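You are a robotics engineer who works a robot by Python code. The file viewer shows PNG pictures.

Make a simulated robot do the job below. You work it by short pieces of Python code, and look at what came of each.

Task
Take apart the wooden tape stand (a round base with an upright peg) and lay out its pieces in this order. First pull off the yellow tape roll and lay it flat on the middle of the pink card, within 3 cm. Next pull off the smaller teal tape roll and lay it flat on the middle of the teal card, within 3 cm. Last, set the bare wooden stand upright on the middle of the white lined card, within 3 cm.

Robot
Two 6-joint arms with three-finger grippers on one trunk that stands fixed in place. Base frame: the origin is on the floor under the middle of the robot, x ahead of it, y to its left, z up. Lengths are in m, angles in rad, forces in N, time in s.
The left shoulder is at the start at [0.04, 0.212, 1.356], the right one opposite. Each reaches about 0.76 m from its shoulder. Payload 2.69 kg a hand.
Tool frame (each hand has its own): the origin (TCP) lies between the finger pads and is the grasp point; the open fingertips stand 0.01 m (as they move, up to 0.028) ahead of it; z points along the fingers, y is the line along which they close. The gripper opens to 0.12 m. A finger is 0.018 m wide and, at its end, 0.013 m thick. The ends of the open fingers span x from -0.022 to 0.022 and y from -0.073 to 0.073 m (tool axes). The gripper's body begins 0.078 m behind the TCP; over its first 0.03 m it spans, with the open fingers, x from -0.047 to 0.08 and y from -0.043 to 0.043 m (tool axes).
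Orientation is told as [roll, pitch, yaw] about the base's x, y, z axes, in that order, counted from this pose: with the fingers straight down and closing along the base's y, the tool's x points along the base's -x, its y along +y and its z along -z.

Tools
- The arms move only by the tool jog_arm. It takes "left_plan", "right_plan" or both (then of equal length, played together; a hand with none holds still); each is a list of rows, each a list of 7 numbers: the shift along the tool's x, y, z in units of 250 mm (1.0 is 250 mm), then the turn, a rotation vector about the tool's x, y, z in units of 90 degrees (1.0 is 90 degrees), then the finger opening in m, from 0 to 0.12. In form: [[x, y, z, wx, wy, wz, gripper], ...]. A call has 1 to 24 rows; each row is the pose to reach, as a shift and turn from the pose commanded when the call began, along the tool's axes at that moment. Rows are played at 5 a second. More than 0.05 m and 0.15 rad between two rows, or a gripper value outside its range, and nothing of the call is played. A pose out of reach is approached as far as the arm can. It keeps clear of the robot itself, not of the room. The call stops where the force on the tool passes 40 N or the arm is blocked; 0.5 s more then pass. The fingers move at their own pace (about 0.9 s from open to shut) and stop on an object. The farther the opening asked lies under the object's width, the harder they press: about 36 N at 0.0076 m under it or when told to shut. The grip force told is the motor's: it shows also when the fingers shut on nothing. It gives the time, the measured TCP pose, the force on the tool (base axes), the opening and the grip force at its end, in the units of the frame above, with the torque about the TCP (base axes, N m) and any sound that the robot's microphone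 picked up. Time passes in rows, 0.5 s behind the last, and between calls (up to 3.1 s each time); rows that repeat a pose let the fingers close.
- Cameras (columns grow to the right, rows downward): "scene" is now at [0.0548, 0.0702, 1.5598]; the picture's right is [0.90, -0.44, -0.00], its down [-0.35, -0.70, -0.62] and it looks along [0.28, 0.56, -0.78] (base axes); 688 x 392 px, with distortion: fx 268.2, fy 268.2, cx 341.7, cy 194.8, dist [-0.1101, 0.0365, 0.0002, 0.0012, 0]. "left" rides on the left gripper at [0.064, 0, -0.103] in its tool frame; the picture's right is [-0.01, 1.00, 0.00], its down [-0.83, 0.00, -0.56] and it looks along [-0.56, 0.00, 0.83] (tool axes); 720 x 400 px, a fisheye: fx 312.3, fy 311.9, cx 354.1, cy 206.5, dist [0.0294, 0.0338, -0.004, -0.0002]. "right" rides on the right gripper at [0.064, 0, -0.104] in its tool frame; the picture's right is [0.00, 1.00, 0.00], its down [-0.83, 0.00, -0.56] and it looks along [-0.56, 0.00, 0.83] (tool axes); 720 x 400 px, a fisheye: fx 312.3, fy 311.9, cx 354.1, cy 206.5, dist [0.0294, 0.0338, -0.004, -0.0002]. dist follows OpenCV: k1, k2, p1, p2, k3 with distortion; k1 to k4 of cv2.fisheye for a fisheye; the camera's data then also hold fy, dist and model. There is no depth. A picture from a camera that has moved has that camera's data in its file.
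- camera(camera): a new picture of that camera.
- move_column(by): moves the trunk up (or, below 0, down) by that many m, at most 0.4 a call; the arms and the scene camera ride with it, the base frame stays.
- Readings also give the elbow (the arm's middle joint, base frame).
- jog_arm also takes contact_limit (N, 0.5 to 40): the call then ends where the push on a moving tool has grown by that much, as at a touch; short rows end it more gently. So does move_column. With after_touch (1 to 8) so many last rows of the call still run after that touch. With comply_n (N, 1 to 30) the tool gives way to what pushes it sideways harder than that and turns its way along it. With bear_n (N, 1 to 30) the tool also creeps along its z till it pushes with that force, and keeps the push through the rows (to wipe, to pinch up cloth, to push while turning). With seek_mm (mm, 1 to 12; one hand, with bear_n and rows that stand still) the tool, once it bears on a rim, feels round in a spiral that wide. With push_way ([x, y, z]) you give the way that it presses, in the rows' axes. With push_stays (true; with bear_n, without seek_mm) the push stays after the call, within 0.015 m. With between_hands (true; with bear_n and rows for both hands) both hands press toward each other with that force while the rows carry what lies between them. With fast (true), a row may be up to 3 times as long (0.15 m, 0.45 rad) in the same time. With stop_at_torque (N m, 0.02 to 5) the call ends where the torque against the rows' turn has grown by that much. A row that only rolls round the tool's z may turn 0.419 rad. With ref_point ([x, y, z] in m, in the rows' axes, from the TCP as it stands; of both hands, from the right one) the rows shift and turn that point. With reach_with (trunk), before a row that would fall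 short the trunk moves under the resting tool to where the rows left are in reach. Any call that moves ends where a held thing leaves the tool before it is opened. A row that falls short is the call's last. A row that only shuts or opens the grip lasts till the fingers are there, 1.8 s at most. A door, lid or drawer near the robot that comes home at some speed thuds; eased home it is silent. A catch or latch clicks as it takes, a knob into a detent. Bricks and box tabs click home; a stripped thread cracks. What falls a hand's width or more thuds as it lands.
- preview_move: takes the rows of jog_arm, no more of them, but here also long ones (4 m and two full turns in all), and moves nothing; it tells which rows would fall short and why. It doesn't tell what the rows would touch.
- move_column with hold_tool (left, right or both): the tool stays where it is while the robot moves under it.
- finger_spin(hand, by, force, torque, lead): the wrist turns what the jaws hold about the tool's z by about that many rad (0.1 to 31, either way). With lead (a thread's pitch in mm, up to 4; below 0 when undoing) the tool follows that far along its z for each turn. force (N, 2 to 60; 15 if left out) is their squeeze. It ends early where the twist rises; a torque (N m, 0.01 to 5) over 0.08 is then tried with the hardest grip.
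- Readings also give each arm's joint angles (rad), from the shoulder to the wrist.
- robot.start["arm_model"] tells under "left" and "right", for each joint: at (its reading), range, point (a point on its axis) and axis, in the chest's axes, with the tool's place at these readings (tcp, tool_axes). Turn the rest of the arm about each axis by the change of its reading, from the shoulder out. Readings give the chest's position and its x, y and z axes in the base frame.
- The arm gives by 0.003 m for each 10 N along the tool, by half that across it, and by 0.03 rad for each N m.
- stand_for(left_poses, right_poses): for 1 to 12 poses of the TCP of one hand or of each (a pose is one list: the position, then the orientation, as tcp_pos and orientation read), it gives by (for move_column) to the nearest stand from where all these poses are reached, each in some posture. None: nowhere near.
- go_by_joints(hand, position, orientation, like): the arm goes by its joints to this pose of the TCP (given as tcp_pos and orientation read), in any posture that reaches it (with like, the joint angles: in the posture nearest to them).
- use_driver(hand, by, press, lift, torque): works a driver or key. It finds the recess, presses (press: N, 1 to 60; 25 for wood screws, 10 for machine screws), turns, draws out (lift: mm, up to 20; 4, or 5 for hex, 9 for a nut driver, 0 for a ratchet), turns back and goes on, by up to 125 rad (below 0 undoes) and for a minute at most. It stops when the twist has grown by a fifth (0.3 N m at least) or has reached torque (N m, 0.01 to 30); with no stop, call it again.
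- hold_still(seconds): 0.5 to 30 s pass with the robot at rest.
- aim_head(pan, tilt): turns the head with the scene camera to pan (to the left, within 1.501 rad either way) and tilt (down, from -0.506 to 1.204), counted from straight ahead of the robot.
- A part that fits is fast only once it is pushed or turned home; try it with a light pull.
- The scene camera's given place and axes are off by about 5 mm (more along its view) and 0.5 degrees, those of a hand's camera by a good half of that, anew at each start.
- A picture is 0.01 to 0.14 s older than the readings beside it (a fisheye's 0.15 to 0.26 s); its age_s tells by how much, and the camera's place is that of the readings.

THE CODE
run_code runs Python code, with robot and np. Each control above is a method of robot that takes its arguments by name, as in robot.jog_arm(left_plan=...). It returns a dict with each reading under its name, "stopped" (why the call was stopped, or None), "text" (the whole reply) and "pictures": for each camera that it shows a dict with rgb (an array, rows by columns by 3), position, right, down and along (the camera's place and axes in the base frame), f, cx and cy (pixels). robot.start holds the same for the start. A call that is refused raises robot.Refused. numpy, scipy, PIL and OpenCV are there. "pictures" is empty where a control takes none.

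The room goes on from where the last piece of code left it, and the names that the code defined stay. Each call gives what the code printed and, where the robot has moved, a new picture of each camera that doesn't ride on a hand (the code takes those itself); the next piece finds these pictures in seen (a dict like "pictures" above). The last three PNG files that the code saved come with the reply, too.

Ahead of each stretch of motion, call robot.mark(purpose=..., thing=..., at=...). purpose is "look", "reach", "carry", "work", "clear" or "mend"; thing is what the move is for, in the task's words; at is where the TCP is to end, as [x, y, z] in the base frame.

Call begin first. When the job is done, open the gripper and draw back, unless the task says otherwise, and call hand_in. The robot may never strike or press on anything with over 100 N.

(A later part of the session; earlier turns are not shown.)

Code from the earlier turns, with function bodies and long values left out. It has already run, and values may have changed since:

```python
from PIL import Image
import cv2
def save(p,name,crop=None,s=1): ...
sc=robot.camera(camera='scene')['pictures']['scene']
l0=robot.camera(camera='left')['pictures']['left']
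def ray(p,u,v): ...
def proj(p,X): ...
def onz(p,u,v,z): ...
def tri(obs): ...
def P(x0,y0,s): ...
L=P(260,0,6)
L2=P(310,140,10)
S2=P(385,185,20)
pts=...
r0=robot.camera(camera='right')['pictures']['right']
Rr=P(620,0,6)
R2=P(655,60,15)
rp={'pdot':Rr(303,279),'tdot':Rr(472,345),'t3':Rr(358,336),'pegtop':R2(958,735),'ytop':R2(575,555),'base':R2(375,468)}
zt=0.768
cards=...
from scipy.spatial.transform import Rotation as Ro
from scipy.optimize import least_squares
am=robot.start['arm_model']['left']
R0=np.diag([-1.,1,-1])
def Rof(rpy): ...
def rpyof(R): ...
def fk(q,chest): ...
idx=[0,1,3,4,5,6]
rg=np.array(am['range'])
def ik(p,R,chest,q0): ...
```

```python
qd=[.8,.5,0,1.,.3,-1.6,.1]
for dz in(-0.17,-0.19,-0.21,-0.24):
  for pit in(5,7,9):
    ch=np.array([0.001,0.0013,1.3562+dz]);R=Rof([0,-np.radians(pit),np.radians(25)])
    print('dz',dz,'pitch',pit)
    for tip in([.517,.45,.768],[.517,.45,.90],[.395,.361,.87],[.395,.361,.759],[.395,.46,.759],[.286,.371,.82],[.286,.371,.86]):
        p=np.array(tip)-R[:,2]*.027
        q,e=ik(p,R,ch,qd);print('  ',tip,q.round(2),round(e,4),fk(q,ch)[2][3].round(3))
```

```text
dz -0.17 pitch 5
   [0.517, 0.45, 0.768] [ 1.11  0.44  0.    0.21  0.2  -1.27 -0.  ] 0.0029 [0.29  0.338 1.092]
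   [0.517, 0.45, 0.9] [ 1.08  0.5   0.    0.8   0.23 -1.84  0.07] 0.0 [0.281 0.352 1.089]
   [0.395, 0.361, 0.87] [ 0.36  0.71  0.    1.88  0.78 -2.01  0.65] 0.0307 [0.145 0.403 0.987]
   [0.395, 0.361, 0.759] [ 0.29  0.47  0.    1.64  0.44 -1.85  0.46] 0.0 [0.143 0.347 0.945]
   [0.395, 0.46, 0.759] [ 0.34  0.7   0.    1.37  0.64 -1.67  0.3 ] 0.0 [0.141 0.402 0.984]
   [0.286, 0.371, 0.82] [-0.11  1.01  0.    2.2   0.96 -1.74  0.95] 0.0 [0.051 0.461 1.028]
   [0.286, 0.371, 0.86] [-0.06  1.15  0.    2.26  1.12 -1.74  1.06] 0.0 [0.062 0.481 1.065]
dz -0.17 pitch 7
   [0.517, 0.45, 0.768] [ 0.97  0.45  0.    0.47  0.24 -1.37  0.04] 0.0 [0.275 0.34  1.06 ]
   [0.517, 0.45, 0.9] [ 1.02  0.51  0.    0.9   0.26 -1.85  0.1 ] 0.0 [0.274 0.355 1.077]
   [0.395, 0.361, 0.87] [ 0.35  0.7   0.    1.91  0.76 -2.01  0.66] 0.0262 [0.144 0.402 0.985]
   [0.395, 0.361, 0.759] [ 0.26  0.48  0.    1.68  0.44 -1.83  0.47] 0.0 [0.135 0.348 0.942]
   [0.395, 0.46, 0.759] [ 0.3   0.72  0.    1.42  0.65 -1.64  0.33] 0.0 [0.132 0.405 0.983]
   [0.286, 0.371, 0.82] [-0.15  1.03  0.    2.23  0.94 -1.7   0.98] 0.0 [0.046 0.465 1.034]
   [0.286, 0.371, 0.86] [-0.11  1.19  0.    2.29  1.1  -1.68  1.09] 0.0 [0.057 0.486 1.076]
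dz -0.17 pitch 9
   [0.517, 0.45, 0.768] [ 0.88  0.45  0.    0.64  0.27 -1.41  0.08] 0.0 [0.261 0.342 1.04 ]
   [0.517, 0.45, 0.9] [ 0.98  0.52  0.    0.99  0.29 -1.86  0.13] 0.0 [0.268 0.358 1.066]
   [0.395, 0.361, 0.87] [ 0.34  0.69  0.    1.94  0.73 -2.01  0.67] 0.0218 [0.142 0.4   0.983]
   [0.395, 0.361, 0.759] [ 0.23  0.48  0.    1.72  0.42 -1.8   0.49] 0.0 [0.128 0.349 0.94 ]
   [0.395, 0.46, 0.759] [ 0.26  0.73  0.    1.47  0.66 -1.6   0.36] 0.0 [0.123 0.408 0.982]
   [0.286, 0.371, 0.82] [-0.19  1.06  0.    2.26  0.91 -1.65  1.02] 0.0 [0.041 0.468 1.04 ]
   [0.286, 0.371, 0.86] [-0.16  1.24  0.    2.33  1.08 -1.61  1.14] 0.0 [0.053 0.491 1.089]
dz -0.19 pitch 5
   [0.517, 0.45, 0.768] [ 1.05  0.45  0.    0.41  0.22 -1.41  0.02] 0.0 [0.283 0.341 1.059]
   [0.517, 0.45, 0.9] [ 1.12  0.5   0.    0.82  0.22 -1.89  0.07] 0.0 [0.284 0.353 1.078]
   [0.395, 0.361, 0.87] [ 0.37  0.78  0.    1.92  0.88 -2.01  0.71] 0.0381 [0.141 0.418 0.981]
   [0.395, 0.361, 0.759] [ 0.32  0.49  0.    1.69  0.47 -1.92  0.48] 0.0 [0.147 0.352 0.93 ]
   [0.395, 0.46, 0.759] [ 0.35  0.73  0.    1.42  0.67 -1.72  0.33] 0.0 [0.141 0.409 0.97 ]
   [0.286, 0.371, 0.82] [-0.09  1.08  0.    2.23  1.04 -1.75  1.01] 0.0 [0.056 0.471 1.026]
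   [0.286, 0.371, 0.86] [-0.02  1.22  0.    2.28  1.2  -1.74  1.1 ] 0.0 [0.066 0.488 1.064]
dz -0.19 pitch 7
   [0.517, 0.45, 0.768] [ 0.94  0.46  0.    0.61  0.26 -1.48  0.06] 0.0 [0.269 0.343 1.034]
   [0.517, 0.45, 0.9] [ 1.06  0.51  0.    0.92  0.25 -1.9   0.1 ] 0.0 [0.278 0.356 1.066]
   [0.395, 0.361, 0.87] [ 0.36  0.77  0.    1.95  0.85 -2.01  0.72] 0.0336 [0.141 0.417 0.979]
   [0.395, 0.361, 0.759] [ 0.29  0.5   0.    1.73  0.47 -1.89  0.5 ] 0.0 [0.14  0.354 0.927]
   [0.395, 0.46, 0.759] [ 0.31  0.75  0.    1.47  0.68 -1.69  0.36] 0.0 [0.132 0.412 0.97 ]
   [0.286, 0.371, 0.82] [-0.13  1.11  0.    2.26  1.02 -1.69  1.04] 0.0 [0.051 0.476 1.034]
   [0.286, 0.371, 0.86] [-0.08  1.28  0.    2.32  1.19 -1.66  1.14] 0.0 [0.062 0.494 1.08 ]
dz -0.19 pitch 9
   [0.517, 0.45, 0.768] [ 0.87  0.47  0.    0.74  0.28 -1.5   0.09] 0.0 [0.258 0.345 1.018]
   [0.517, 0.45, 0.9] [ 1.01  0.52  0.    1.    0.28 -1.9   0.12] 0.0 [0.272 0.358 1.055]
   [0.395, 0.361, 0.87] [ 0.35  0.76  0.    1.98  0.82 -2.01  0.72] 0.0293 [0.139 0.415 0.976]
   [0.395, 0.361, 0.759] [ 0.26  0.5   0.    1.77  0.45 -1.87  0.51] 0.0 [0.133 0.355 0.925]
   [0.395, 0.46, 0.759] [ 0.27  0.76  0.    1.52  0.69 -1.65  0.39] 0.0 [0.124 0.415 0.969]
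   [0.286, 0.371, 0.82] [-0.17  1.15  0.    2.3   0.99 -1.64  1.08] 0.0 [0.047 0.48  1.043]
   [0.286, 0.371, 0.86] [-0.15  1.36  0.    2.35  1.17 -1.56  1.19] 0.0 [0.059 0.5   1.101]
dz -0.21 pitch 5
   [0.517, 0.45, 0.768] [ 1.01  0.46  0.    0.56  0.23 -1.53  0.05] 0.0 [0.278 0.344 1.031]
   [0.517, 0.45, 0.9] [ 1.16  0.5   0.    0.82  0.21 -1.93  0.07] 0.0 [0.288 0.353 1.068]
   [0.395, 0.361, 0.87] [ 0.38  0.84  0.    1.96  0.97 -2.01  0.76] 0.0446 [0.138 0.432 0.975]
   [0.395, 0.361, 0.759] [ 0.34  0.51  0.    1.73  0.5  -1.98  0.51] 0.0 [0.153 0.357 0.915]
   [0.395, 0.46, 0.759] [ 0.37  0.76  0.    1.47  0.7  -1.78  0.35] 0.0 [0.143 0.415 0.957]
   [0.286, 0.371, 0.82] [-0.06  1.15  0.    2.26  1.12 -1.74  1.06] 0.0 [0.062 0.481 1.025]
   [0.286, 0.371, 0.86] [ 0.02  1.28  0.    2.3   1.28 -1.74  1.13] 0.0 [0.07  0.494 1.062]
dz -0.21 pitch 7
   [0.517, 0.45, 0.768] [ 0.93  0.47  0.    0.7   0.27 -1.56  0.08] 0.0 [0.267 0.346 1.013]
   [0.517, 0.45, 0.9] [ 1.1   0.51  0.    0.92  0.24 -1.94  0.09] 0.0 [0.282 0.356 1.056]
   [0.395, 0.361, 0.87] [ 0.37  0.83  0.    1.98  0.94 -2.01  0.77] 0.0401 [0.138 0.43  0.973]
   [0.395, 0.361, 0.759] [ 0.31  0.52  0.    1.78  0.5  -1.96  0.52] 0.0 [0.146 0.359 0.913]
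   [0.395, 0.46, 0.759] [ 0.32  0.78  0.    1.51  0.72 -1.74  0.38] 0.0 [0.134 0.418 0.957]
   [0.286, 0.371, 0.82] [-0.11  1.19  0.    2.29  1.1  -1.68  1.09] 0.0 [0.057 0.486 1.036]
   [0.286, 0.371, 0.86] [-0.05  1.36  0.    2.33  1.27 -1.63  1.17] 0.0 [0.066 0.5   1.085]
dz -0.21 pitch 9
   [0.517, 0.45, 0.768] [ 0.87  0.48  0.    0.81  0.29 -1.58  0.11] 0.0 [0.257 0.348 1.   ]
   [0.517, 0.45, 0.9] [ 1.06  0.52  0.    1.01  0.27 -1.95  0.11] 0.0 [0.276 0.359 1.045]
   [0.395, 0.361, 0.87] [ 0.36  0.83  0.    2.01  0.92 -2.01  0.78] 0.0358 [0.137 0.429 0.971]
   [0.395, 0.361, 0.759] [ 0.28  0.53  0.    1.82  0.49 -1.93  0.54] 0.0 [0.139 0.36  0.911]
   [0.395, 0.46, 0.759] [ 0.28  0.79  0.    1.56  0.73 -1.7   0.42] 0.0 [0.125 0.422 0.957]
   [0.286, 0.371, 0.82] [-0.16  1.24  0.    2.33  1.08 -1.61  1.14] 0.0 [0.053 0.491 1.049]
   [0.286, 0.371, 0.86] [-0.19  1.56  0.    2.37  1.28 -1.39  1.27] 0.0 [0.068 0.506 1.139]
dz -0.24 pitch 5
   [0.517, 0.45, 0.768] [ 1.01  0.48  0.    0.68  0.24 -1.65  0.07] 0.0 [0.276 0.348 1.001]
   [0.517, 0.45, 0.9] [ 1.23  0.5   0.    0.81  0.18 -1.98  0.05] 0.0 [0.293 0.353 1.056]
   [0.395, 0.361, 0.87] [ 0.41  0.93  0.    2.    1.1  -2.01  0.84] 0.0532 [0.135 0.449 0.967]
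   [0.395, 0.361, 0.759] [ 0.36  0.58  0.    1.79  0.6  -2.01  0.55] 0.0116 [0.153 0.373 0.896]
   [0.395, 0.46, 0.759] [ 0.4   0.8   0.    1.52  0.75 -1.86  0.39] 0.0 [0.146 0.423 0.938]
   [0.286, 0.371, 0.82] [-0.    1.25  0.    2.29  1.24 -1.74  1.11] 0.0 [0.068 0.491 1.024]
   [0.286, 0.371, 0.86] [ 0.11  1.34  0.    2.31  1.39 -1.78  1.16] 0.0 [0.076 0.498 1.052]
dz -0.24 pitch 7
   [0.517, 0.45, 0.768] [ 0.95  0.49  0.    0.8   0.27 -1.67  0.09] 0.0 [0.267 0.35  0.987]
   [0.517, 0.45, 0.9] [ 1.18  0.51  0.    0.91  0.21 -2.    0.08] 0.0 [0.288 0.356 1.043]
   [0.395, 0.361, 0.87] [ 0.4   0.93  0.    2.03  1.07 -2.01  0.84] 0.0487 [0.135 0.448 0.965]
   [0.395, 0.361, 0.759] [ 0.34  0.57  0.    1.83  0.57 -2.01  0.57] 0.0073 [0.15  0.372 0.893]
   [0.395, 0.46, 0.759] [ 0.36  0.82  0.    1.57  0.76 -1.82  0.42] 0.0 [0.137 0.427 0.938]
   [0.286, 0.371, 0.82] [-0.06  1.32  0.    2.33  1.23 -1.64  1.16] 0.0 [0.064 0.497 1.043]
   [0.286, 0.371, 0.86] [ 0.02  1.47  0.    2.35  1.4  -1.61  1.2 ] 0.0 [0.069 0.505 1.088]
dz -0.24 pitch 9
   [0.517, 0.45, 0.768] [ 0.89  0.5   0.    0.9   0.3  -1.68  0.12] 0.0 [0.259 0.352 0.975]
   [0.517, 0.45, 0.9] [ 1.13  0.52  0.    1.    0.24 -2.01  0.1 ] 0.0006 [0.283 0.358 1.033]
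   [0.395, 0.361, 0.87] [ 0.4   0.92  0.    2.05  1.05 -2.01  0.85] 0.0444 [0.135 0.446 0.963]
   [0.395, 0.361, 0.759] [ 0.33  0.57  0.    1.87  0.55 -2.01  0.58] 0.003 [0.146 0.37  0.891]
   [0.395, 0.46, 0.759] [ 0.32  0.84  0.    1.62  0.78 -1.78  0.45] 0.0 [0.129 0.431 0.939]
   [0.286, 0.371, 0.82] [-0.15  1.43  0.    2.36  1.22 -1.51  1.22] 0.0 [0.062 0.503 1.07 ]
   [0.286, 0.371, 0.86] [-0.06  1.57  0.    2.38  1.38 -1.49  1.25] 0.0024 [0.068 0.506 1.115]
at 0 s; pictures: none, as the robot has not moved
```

```python
for dz,pit,yaw in((-.16,8,25),(-.16,8,10),(-.17,7,15),(-.15,9,15),(-.17,8,0)):
    ch=np.array([0.001,0.0013,1.3562+dz]);R=Rof([0,-np.radians(pit),np.radians(yaw)])
    print('dz',dz,'pitch',pit,yaw)
    for tip in([.517,.45,.768],[.517,.45,.885],[.48,.425,.88],[.45,.40,.86],[.42,.38,.83],[.395,.361,.79],[.395,.361,.759]):
        p=np.array(tip)-R[:,2]*.027
        q,e=ik(p,R,ch,qd);print('  ',tip,q.round(2),round(e,4))
ch=np.array([0.001,0.0013,1.3562])
R=Rof([0,-np.radians(8),np.radians(15)])
q1,e=ik(np.array([.513,.449,1.08]),R,ch,qd);print(q1,e)
for s in np.linspace(0,1,9):
    p,RR,ps=fk(np.array(am['at'])*(1-s)+q1*s,ch);print(p,np.degrees(rpyof(RR)).round(0),ps[3])
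print(robot.stand_for(left_poses=[[.513,.449,.795,0,-.14,.26],[.513,.449,.915,0,-.14,.26],[.391,.36,.786,0,-.14,.26],[.391,.46,.786,0,-.14,.26],[.284,.371,.85,0,-.07,.26]])['text'])
```

```text
dz -0.16 pitch 8 25
   [0.517, 0.45, 0.768] [ 0.94  0.44  0.    0.48  0.25 -1.33  0.04] 0.0
   [0.517, 0.45, 0.885] [ 0.96  0.5   0.    0.92  0.28 -1.79  0.11] 0.0
   [0.48, 0.425, 0.88] [ 0.75  0.54  0.    1.3   0.4  -1.94  0.26] 0.0
   [0.45, 0.4, 0.86] [ 0.58  0.54  0.    1.52  0.47 -1.98  0.38] 0.0
   [0.42, 0.38, 0.83] [ 0.42  0.54  0.    1.68  0.5  -1.96  0.47] 0.0
   [0.395, 0.361, 0.79] [ 0.27  0.5   0.    1.76  0.46 -1.88  0.51] 0.0
   [0.395, 0.361, 0.759] [ 0.24  0.47  0.    1.68  0.42 -1.78  0.47] 0.0
dz -0.16 pitch 8 10
   [0.517, 0.45, 0.768] [ 0.96  0.46  0.    0.44  0.29 -1.32 -0.25] 0.0
   [0.517, 0.45, 0.885] [ 0.96  0.52  0.    0.9   0.33 -1.78 -0.15] 0.0
   [0.48, 0.425, 0.88] [ 0.75  0.56  0.    1.29  0.46 -1.93  0.  ] 0.0
   [0.45, 0.4, 0.86] [ 0.58  0.57  0.    1.51  0.53 -1.96  0.13] 0.0
   [0.42, 0.38, 0.83] [ 0.41  0.57  0.    1.67  0.57 -1.93  0.22] 0.0
   [0.395, 0.361, 0.79] [ 0.26  0.54  0.    1.75  0.53 -1.85  0.26] 0.0
   [0.395, 0.361, 0.759] [ 0.23  0.5   0.    1.67  0.48 -1.75  0.22] 0.0
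dz -0.17 pitch 7 15
   [0.517, 0.45, 0.768] [ 0.98  0.46  0.    0.45  0.27 -1.36 -0.15] 0.0
   [0.517, 0.45, 0.885] [ 1.    0.51  0.    0.88  0.3  -1.81 -0.08] 0.0
   [0.48, 0.425, 0.88] [ 0.78  0.55  0.    1.27  0.43 -1.97  0.08] 0.0
   [0.45, 0.4, 0.86] [ 0.61  0.56  0.    1.5   0.51 -2.01  0.21] 0.0004
   [0.42, 0.38, 0.83] [ 0.45  0.56  0.    1.67  0.55 -1.98  0.3 ] 0.0
   [0.395, 0.361, 0.79] [ 0.29  0.53  0.    1.76  0.52 -1.91  0.35] 0.0
   [0.395, 0.361, 0.759] [ 0.26  0.5   0.    1.68  0.47 -1.81  0.31] 0.0
dz -0.15 pitch 9 15
   [0.517, 0.45, 0.768] [ 0.92  0.45  0.    0.46  0.29 -1.29 -0.15] 0.0
   [0.517, 0.45, 0.885] [ 0.92  0.52  0.    0.94  0.33 -1.75 -0.05] 0.0
   [0.48, 0.425, 0.88] [ 0.71  0.56  0.    1.31  0.45 -1.9   0.1 ] 0.0
   [0.45, 0.4, 0.86] [ 0.54  0.56  0.    1.53  0.51 -1.93  0.22] 0.0
   [0.42, 0.38, 0.83] [ 0.38  0.56  0.    1.68  0.53 -1.89  0.31] 0.0
   [0.395, 0.361, 0.79] [ 0.24  0.52  0.    1.75  0.49 -1.81  0.34] 0.0
   [0.395, 0.361, 0.759] [ 0.21  0.48  0.    1.67  0.44 -1.71  0.3 ] 0.0
dz -0.17 pitch 8 0
   [0.517, 0.45, 0.768] [ 0.96  0.47  0.    0.47  0.32 -1.36 -0.43] 0.0
   [0.517, 0.45, 0.885] [ 0.99  0.53  0.    0.89  0.35 -1.8  -0.33] 0.0
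   [0.48, 0.425, 0.88] [ 0.77  0.58  0.    1.28  0.5  -1.95 -0.17] 0.0
   [0.45, 0.4, 0.86] [ 0.6   0.59  0.    1.51  0.58 -1.98 -0.03] 0.0
   [0.42, 0.38, 0.83] [ 0.43  0.6   0.    1.68  0.62 -1.94  0.06] 0.0
   [0.395, 0.361, 0.79] [ 0.27  0.57  0.    1.76  0.59 -1.86  0.11] 0.0
   [0.395, 0.361, 0.759] [ 0.24  0.53  0.    1.69  0.54 -1.77  0.06] 0.0
[ 0.9701  0.5199  0.      0.9279  0.3159 -1.8065 -0.0611] 2.832354156663209e-13
[0.3069 0.4485 1.1364] [ 0. -0. -0.] [0.0775 0.5009 1.4066]
[0.3399 0.4921 1.1408] [ 2. -9.  4.] [0.0687 0.5061 1.3661]
[0.3644 0.5292 1.1388] [  3. -15.   8.] [0.0723 0.5042 1.3249]
[0.3846 0.5551 1.1289] [  3. -18.  13.] [0.0878 0.4953 1.2865]
[0.405  0.5659 1.1126] [  2. -19.  17.] [0.1138 0.4796 1.2546]
[0.4284 0.5596 1.0942] [  1. -18.  20.] [0.1481 0.4575 1.232 ]
[0.4555 0.5363 1.0793] [ -0. -16.  20.] [0.1873 0.4296 1.2207]
[0.4848 0.4981 1.0733] [ -1. -12.  19.] [0.228  0.3964 1.2219]
[0.513 0.449 1.08 ] [ 0. -8. 15.] [0.2663 0.3588 1.2354]
by: None
at 0 s; pictures: scene
```

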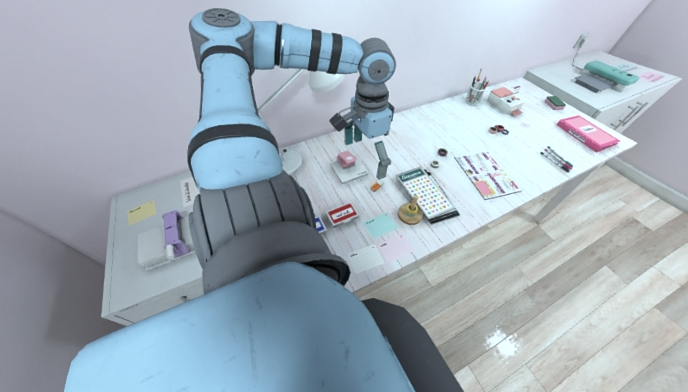

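```python
for pit in(8,10,12,15):
  R=Rof([0,-np.radians(pit),np.radians(20)])
  out=[];al=[]
  for tip in([.517,.45,.768],[.517,.45,.885],[.395,.361,.759],[.395,.46,.759],[.286,.371,.82]):
    p=np.array(tip)-R[:,2]*.027
    ps=[*map(float,p),0,-float(np.radians(pit)),float(np.radians(20))];al.append(ps)
    out.append(robot.stand_for(left_poses=[ps])['text'])
  print(pit,out,robot.stand_for(left_poses=al)['text'])
```

```text
8 ['by: -0.3', 'by: -0.2', 'by: -0.1', 'by: -0.2', 'by: 0.0'] by: None
10 ['by: -0.3', 'by: -0.2', 'by: -0.1', 'by: -0.2', 'by: 0.0'] by: None
12 ['by: -0.3', 'by: -0.2', 'by: -0.1', 'by: -0.2', 'by: 0.0'] by: -0.2
15 ['by: -0.3', 'by: -0.2', 'by: -0.1', 'by: -0.2', 'by: 0.0'] by: -0.2
at 0 s; pictures: scene
```

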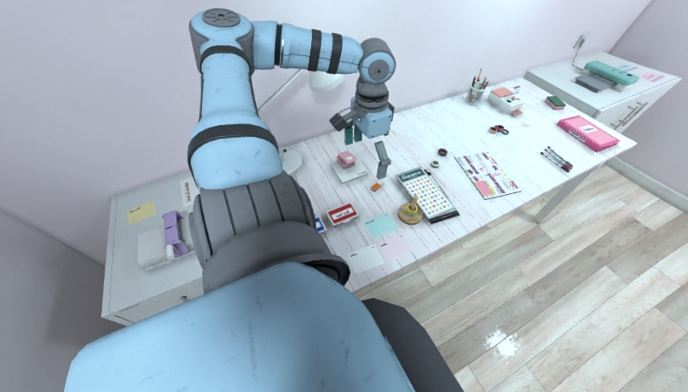

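```python
ori=[0,-float(np.radians(8)),float(np.radians(20))]
Rg=Rof(ori)
p1=np.array([.513,.449,1.085])
q1,e=ik(p1,Rg,np.array([0.001,0.0013,1.3562]),qd);print(q1,e)
robot.mark(purpose='reach',thing='yellow tape roll',at=[.513,.449,.811])
r=robot.go_by_joints(hand='left',position=p1.tolist(),orientation=ori,like=q1.tolist())
print(r['text'])
l1=robot.camera(camera='left')['pictures']['left']
save(l1,'a.png',None,2)
```

```text
[ 0.9772  0.5158  0.      0.9385  0.2991 -1.8224  0.0271] 1.7750096324390454e-12
t: 2.2
left_tcp_pos: [0.5135, 0.4502, 1.0849]
left_orientation: [-0.002, -0.138, 0.347]
left_contact_force: [-0.4, 0.0, 0.4]
left_moment: [0.03, 0.04, 0.03]
left_gripper_width: 0.1202
left_grasp_force: 0.0
left_joint angles: [0.986, 0.517, 0.0, 0.922, 0.297, -1.815, 0.017]
left_elbow: [0.2675, 0.3579, 1.2373]
right_tcp_pos: [0.554, -0.2113, 1.1366]
right_orientation: [0.001, 0.0, 0.0]
right_contact_force: [-0.3, -0.3, -0.4]
right_moment: [0.01, 0.0, -0.03]
right_gripper_width: 0.12
right_grasp_force: 0.0
right_joint angles: [1.216, 0.0, 0.0, 0.791, 0.0, -2.009, 0.0]
right_elbow: [0.3252, -0.2121, 1.2794]
trunk travel left (down, up): [-0.483, 0.014]
chest position: [0.001, 0.0013, 1.3562]
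chest axes: [[1.0, -0.0001, -0.0002], [0.0001, 1.0, -0.0003], [0.0002, 0.0003, 1.0]]
head pan, tilt: [1.112, 0.897]
at 2 s; pictures: scene, a.png
```

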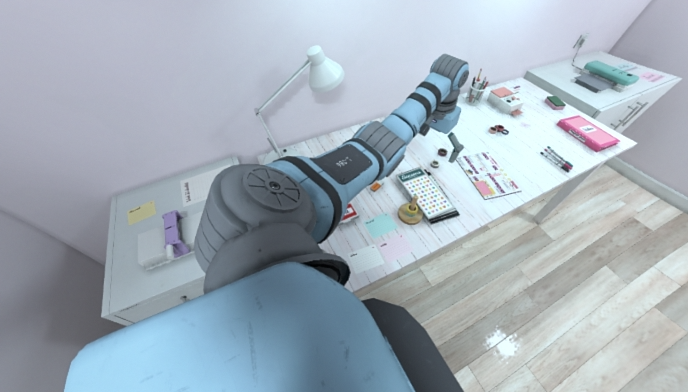

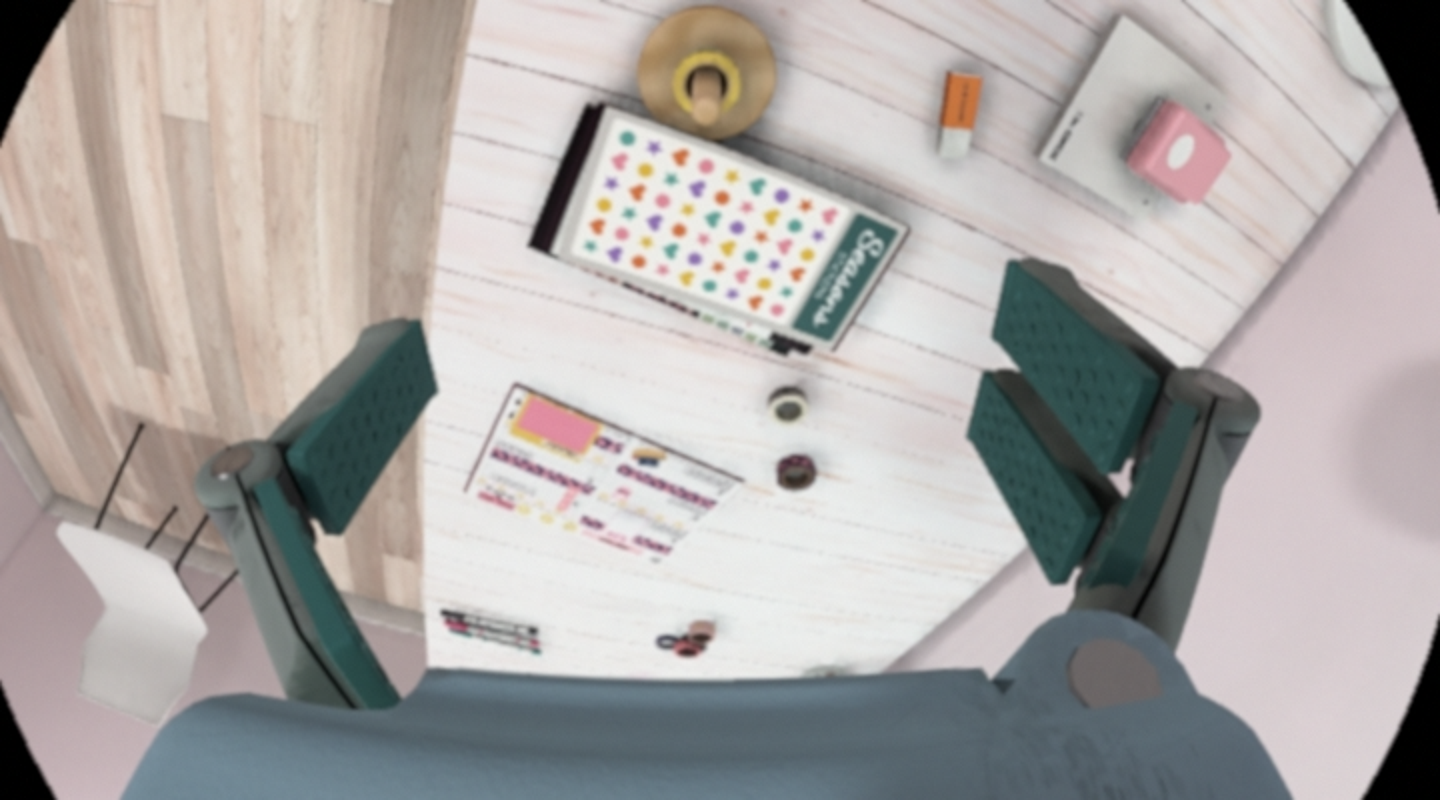

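```python
cmd={'p':p1.copy(),'R':Rg.copy(),'g':0.12}
def rows_for(poses):
    out=[]
    for p,R,g in poses:
        d=cmd['R'].T@(np.array(p)-cmd['p'])/0.25
        w=Ro.from_matrix(cmd['R'].T@R).as_rotvec()/(np.pi/2)
        out.append([*map(float,d),*map(float,w),float(g)])
    return out
H=P(0,0,2)
print('ytop',tri([(l0,*pts['ytop'][1]),(l1,*H(707,84))]))
print('peg',tri([(l0,*pts['pegtop'][1]),(l1,*H(705,110))]))
print('base',tri([(l0,*pts['base'][1]),(l1,*H(707,74))]))
print('dot',tri([(l0,*L2(268,736)),(l1,*H(627,138))]))
for dz in(-.16,-.18):
    tips=([.517,.45,.85],[.517,.45,.785],[.517,.45,.765],[.517,.45,.88],[.49,.43,.875],[.45,.40,.845],[.42,.38,.815],[.395,.361,.78],[.395,.361,.757],[.395,.46,.757],[.286,.371,.83])
    print(dz,robot.preview_move(left_plan=rows_for([(np.array(t)-Rg[:,2]*.027-[0,0,dz],Rg,.12) for t in tips]))['text'])
save(l1,'a.png',(305,0,405,90),10)
```

```text
ytop (array([0.5173, 0.4485, 0.7903]), [0.0008, 0.0008])
peg (array([0.5186, 0.4483, 0.8522]), [0.001, 0.001])
base (array([0.5176, 0.4485, 0.7562]), [0.001, 0.001])
dot (array([0.5725, 0.4121, 0.7697]), [0.0011, 0.0011])
-0.16 every row is in reach
-0.18 every row is in reach
at 2 s; pictures: scene, a.png
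```

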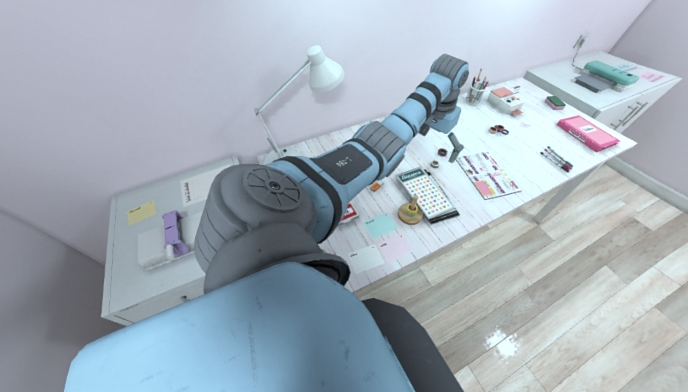

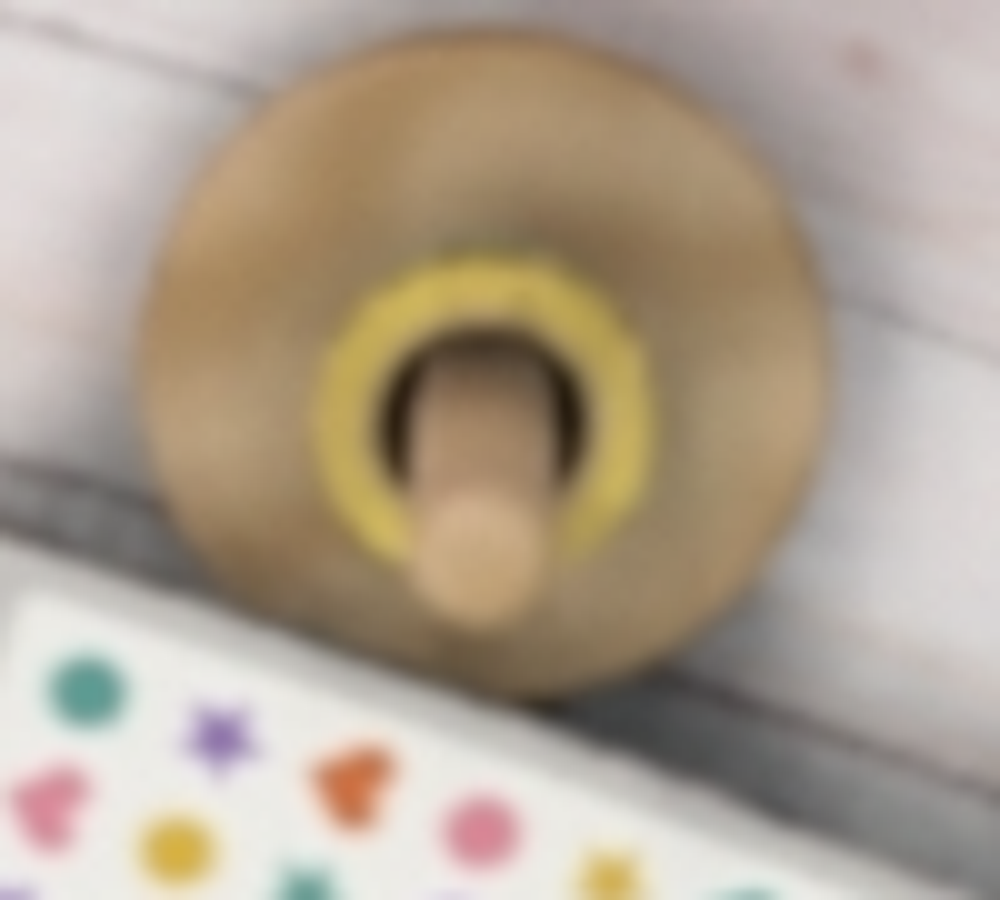

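```python
r=robot.move_column(by=-0.18)
print(r['text'])
cmd['p']=cmd['p']+[0,0,-0.18]
l2=robot.camera(camera='left')['pictures']['left']
r2=robot.camera(camera='right')['pictures']['right']
s2=robot.camera(camera='scene')['pictures']['scene']
save(l2,'a.png',None,2)
save(l2,'b.png',(280,0,430,160),7)
save(r2,'c.png',None,2)
```

```text
t: 4.9
left_tcp_pos: [0.5131, 0.4499, 0.9051]
left_orientation: [-0.002, -0.139, 0.347]
left_contact_force: [0.4, -1.1, 0.4]
left_moment: [0.04, -0.02, 0.01]
left_gripper_width: 0.1202
left_grasp_force: 0.0
left_joint angles: [0.984, 0.517, 0.0, 0.923, 0.3, -1.813, 0.017]
left_elbow: [0.268, 0.3577, 1.0577]
right_tcp_pos: [0.5527, -0.2122, 0.9577]
right_orientation: [0.001, 0.0, 0.0]
right_contact_force: [-0.1, -0.3, -0.3]
right_moment: [-0.01, -0.04, -0.03]
right_gripper_width: 0.12
right_grasp_force: 0.1
right_joint angles: [1.216, 0.0, 0.0, 0.791, 0.0, -2.009, 0.0]
right_elbow: [0.3254, -0.2108, 1.1004]
trunk travel left (down, up): [-0.303, 0.194]
chest position: [0.0001, 0.001, 1.1766]
chest axes: [[1.0, 0.0, 0.0], [0.0, 1.0, -0.0001], [0.0, 0.0001, 1.0]]
head pan, tilt: [1.112, 0.897]
at 5 s; pictures: scene, a.png, b.png, c.png
```

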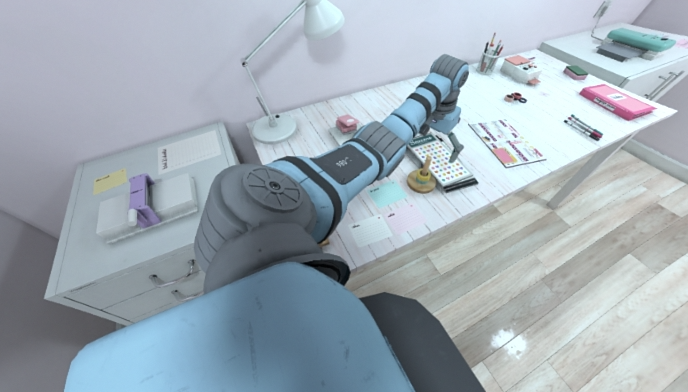

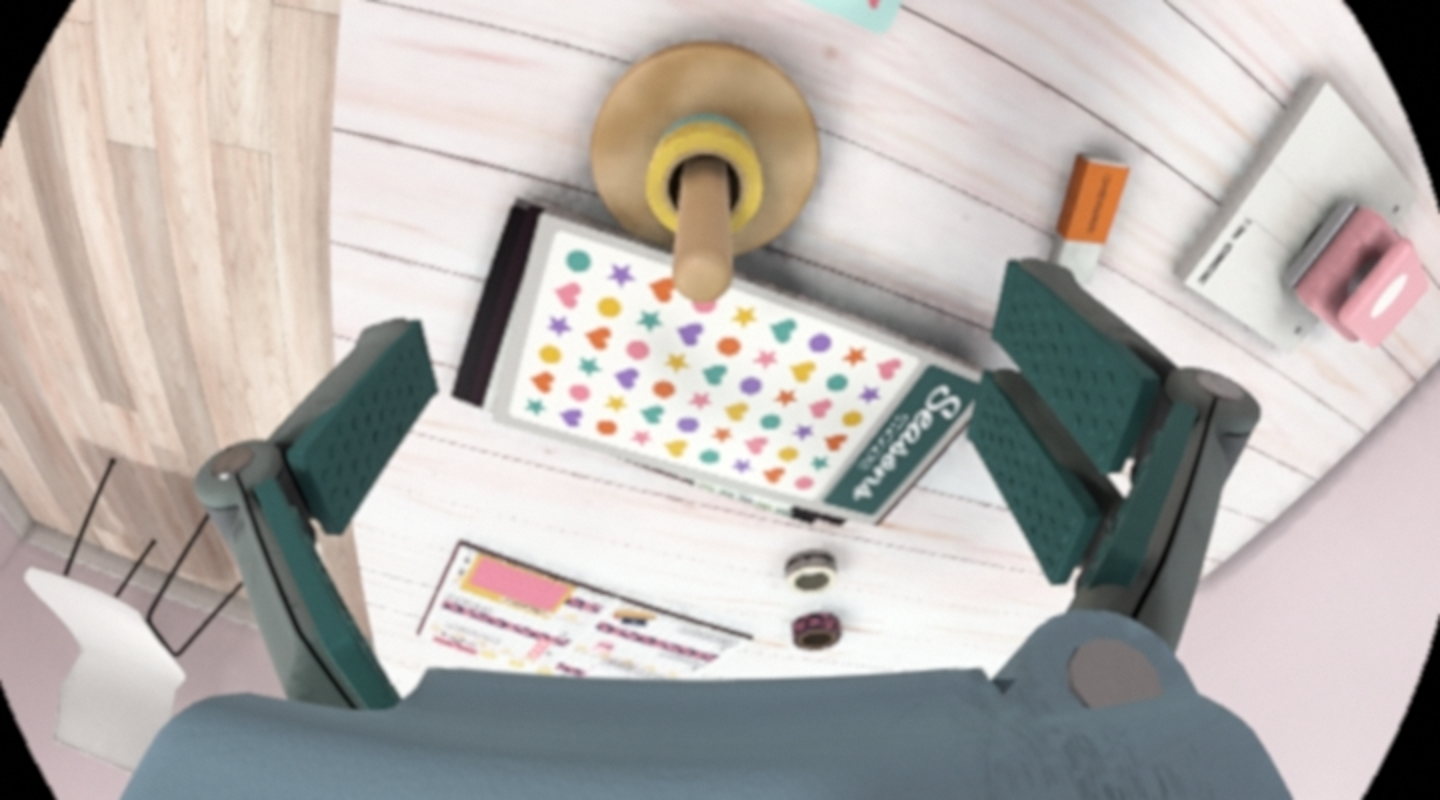

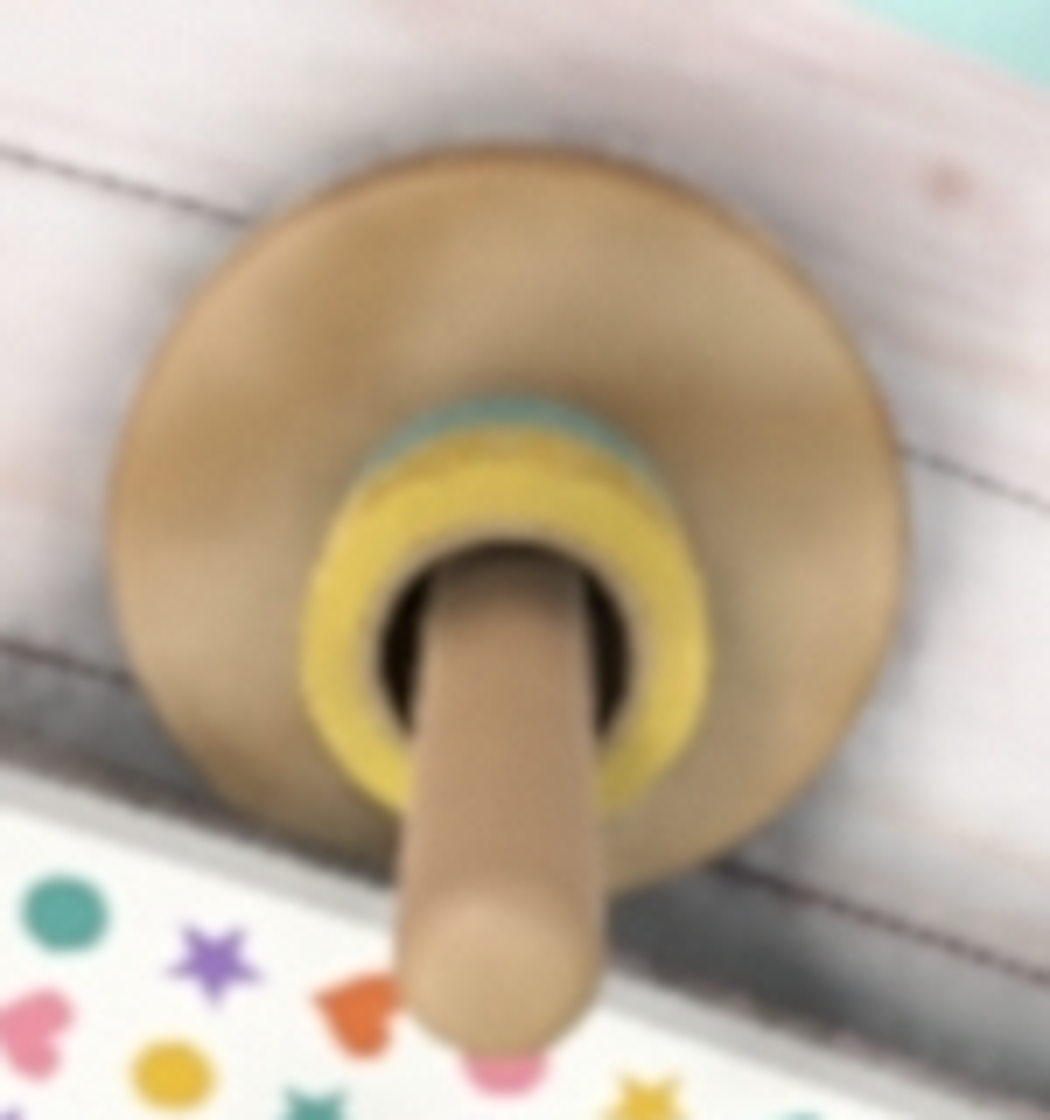

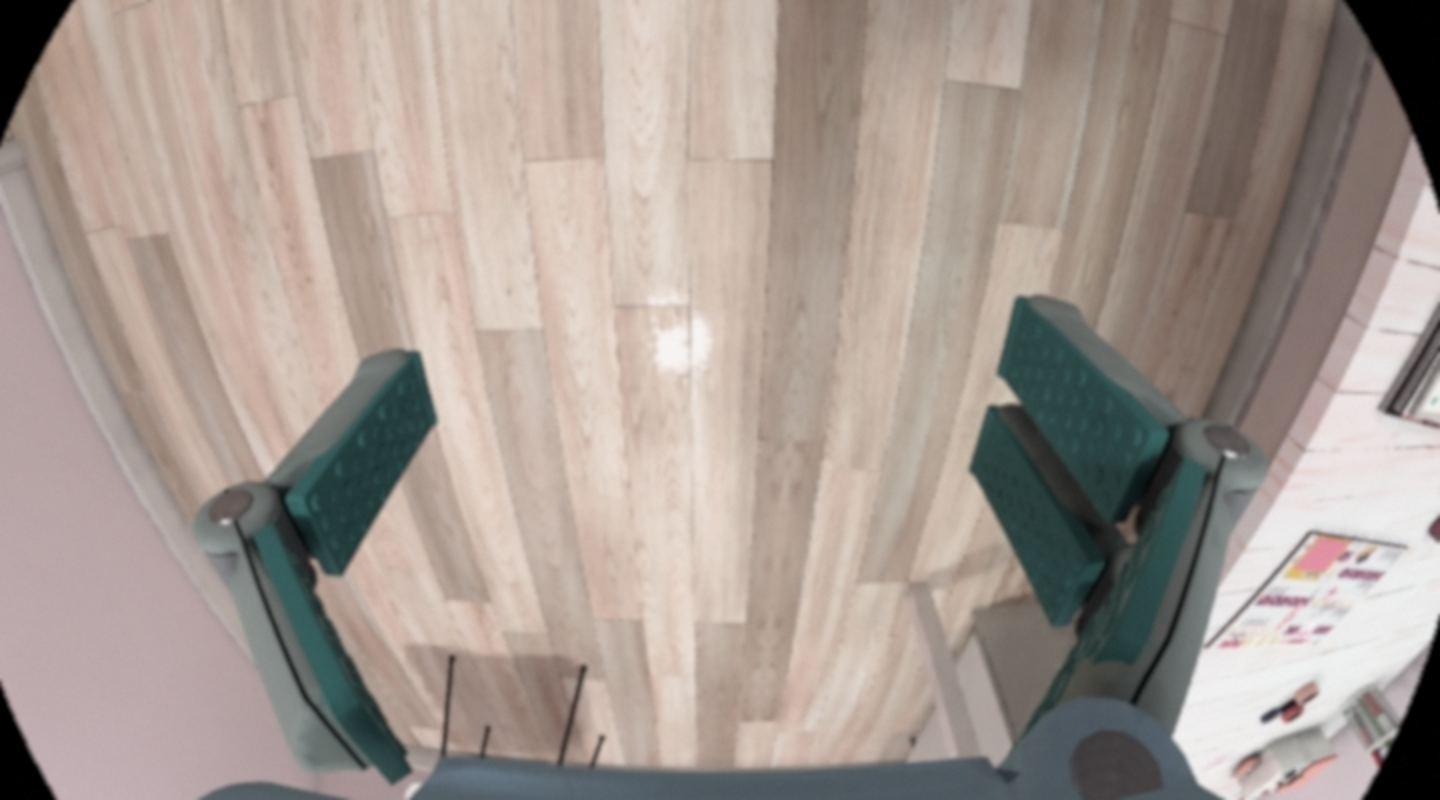

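```python
A1=P(305,0,10);A2=P(280,0,7)
feat={'ytop':(L2(464,538),A1(484,424),A2(505,660)),'peg':(L2(466,760),A1(477,562),A2(498,975)),'base':(L2(464,440),A1(486,372),A2(509,540)),
'knot':(L2(648,135),A1(862,62),A2(946,183)),'d1':(L2(268,736),A1(87,692),A2(64,913)),'d2':(L2(368,739),A1(221,737),A2(215,963)),'d3':(L2(368,812),A1(178,850),A2(172,1075))}
for k,v in feat.items():
    print(k,tri([(p,*u) for p,u in zip((l0,l1,l2),v)]),tri([(p,*u) for p,u in zip((l1,l2),v[1:])])[0])
# sticker centroids
def blobs(p,box):
    im=cv2.resize(np.asarray(p['rgb']).astype(np.uint8),None,fx=4,fy=4,interpolation=cv2.INTER_CUBIC).astype(float)
    return im.min(2)
mins=[blobs(p,None) for p in(l0,l1,l2)]
def refine(m,uv,rad):
    c=(np.array(uv)+.5)*4-.5
    for _ in range(8):
        R_=int(rad*4);x0,y0=np.round(c).astype(int)
        Y,X=np.mgrid[y0-R_:y0+R_+1,x0-R_:x0+R_+1];w=m[Y,X];mask=(X-c[0])**2+(Y-c[1])**2<R_**2
        hi=np.percentile(w[mask],85);lo=w[mask].min();w=np.clip(hi-.3*(hi-lo)-w,0,None)*mask
        c=np.array([(w*X).sum(),(w*Y).sum()])/w.sum()
    return (c+.5)/4-.5
circ=[(578,261),(609,307),(550,354),(638,350),(729,346),(820,343),(579,393),(664,389),(751,385),(837,382),(606,427),(688,425),(770,421),(852,418),(709,457),(788,454),(804,483)]
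obs=[]
for c in circ:
    u2=refine(mins[2],H(*c),8);X=onz(l2,*u2,.771)
    u1=refine(mins[1],proj(l1,X)[0],5.5);u0=refine(mins[0],proj(l0,X)[0],4)
    obs.append((u0,u1,u2));print(tri([(l0,*u0),(l1,*u1),(l2,*u2)]),tri([(l1,*u1),(l2,*u2)])[0])
save(s2,'a.png',(395,100,485,200),10)
```

```text
ytop (array([0.5179, 0.4485, 0.7891]), [0.0008, 0.0008, 0.0002]) [0.5177 0.4481 0.7893]
peg (array([0.5197, 0.4488, 0.8515]), [0.0006, 0.0009, 0.0004]) [0.5195 0.4485 0.8519]
base (array([0.517 , 0.4484, 0.756 ]), [0.0012, 0.0009, 0.0013]) [0.5199 0.4489 0.7427]
knot (array([0.4621, 0.4802, 0.7465]), [0.0012, 0.0011, 0.0014]) [0.4623 0.4806 0.7409]
d1 (array([0.5728, 0.412 , 0.7688]), [0.0012, 0.0006, 0.0006]) [0.5734 0.4114 0.767 ]
d2 (array([0.5733, 0.4308, 0.7693]), [0.0008, 0.0007, 0.0002]) [0.5735 0.4305 0.7687]
d3 (array([0.5913, 0.4302, 0.7678]), [0.0011, 0.0007, 0.0004]) [0.5908 0.4296 0.7686]
(array([0.5726, 0.4123, 0.7694]), [0.0013, 0.0007, 0.0006]) [0.5732 0.4116 0.7675]
(array([0.5915, 0.4303, 0.7679]), [0.0011, 0.0008, 0.0003]) [0.5912 0.4297 0.7682]
(array([0.6247, 0.41  , 0.7692]), [0.0013, 0.0008, 0.0005]) [0.6245 0.4094 0.7694]
(array([0.6092, 0.4483, 0.769 ]), [0.0012, 0.001, 0.0003]) [0.6089 0.4478 0.769 ]
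(array([0.5937, 0.4868, 0.7683]), [0.001, 0.0012, 0.0002]) [0.5927 0.4859 0.7699]
(array([0.5777, 0.525 , 0.7684]), [0.0009, 0.0013, 0.0006]) [0.5766 0.5239 0.7705]
(array([0.6422, 0.4281, 0.7703]), [0.0014, 0.001, 0.0004]) [0.6419 0.4274 0.7704]
(array([0.6272, 0.4663, 0.7688]), [0.001, 0.001, 0.0001]) [0.6261 0.4655 0.7706]
(array([0.6117, 0.5047, 0.7684]), [0.0011, 0.0013, 0.0002]) [0.6101 0.5035 0.7709]
(array([0.5953, 0.5426, 0.7696]), [0.001, 0.0014, 0.0006]) [0.5939 0.5412 0.7719]
(array([0.6606, 0.4459, 0.7696]), [0.0011, 0.001, 0.0002]) [0.6596 0.4453 0.771 ]
(array([0.6456, 0.4844, 0.7687]), [0.001, 0.0012, 0.0002]) [0.6442 0.4835 0.7706]
(array([0.6294, 0.5225, 0.7694]), [0.0011, 0.0013, 0.0004]) [0.6279 0.5213 0.7714]
(array([0.6135, 0.5609, 0.7692]), [0.001, 0.0016, 0.0006]) [0.6117 0.5589 0.7723]
(array([0.6636, 0.5024, 0.7686]), [0.001, 0.0013, 0.0004]) [0.6618 0.5012 0.7711]
(array([0.6468, 0.5401, 0.7709]), [0.0013, 0.0015, 0.0006]) [0.6454 0.5389 0.7721]
(array([0.6654, 0.5585, 0.7695]), [0.0009, 0.0015, 0.0006]) [0.6635 0.5569 0.772 ]
at 5 s; pictures: a.png
```

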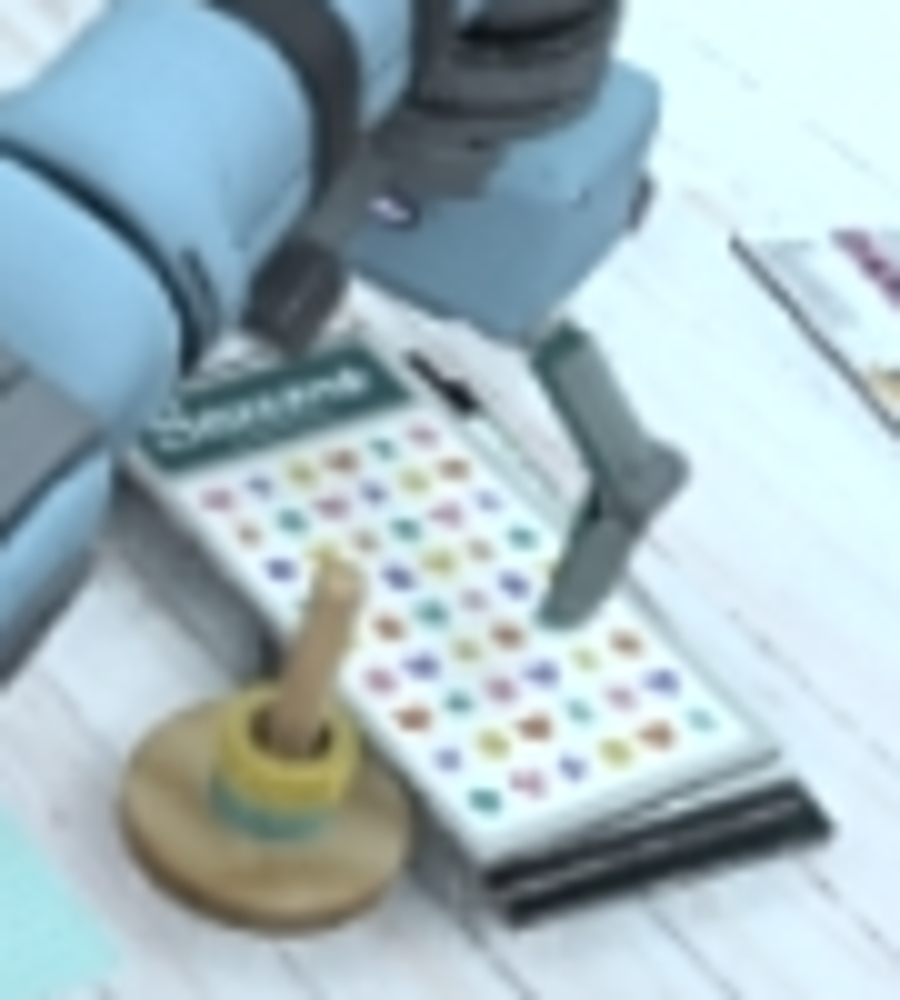

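```python
def toolpose(r,h='left'): return np.array(r[h+'_tcp_pos']),Rof(r[h+'_orientation'])
tipsT=np.array([[.009,-.06,.01],[-.009,-.06,.01],[.022,.06,.01],[.004,.06,.01],[-.004,.06,.01],[-.022,.06,.01]])
def overlay(p,Xs,name,crop,s,rad=3):
    im=Image.fromarray(np.asarray(p['rgb']).astype(np.uint8)).crop(crop);im=np.array(im.resize((int(im.width*s),int(im.height*s)),Image.BICUBIC))
    for u in proj(p,Xs):
        cv2.circle(im,(int(round((u[0]+.5-crop[0])*s)),int(round((u[1]+.5-crop[1])*s))),rad,(255,0,0),-1)
    Image.fromarray(im).save(name)
p,R=toolpose(r);overlay(l2,p+tipsT@R.T,'a.png',(160,110,560,260),4);print(proj(l2,p+tipsT@R.T))
p,R=toolpose(r,'right');overlay(r2,p+tipsT@R.T,'b.png',(160,110,560,260),4)
rd2=r
```

```text
[[217.381  164.5111]
 [225.9512 199.4948]
 [500.7806 135.7101]
 [492.3839 173.7534]
 [488.6263 189.3119]
 [480.3001 221.2786]]
at 5 s; pictures: a.png, b.png
```

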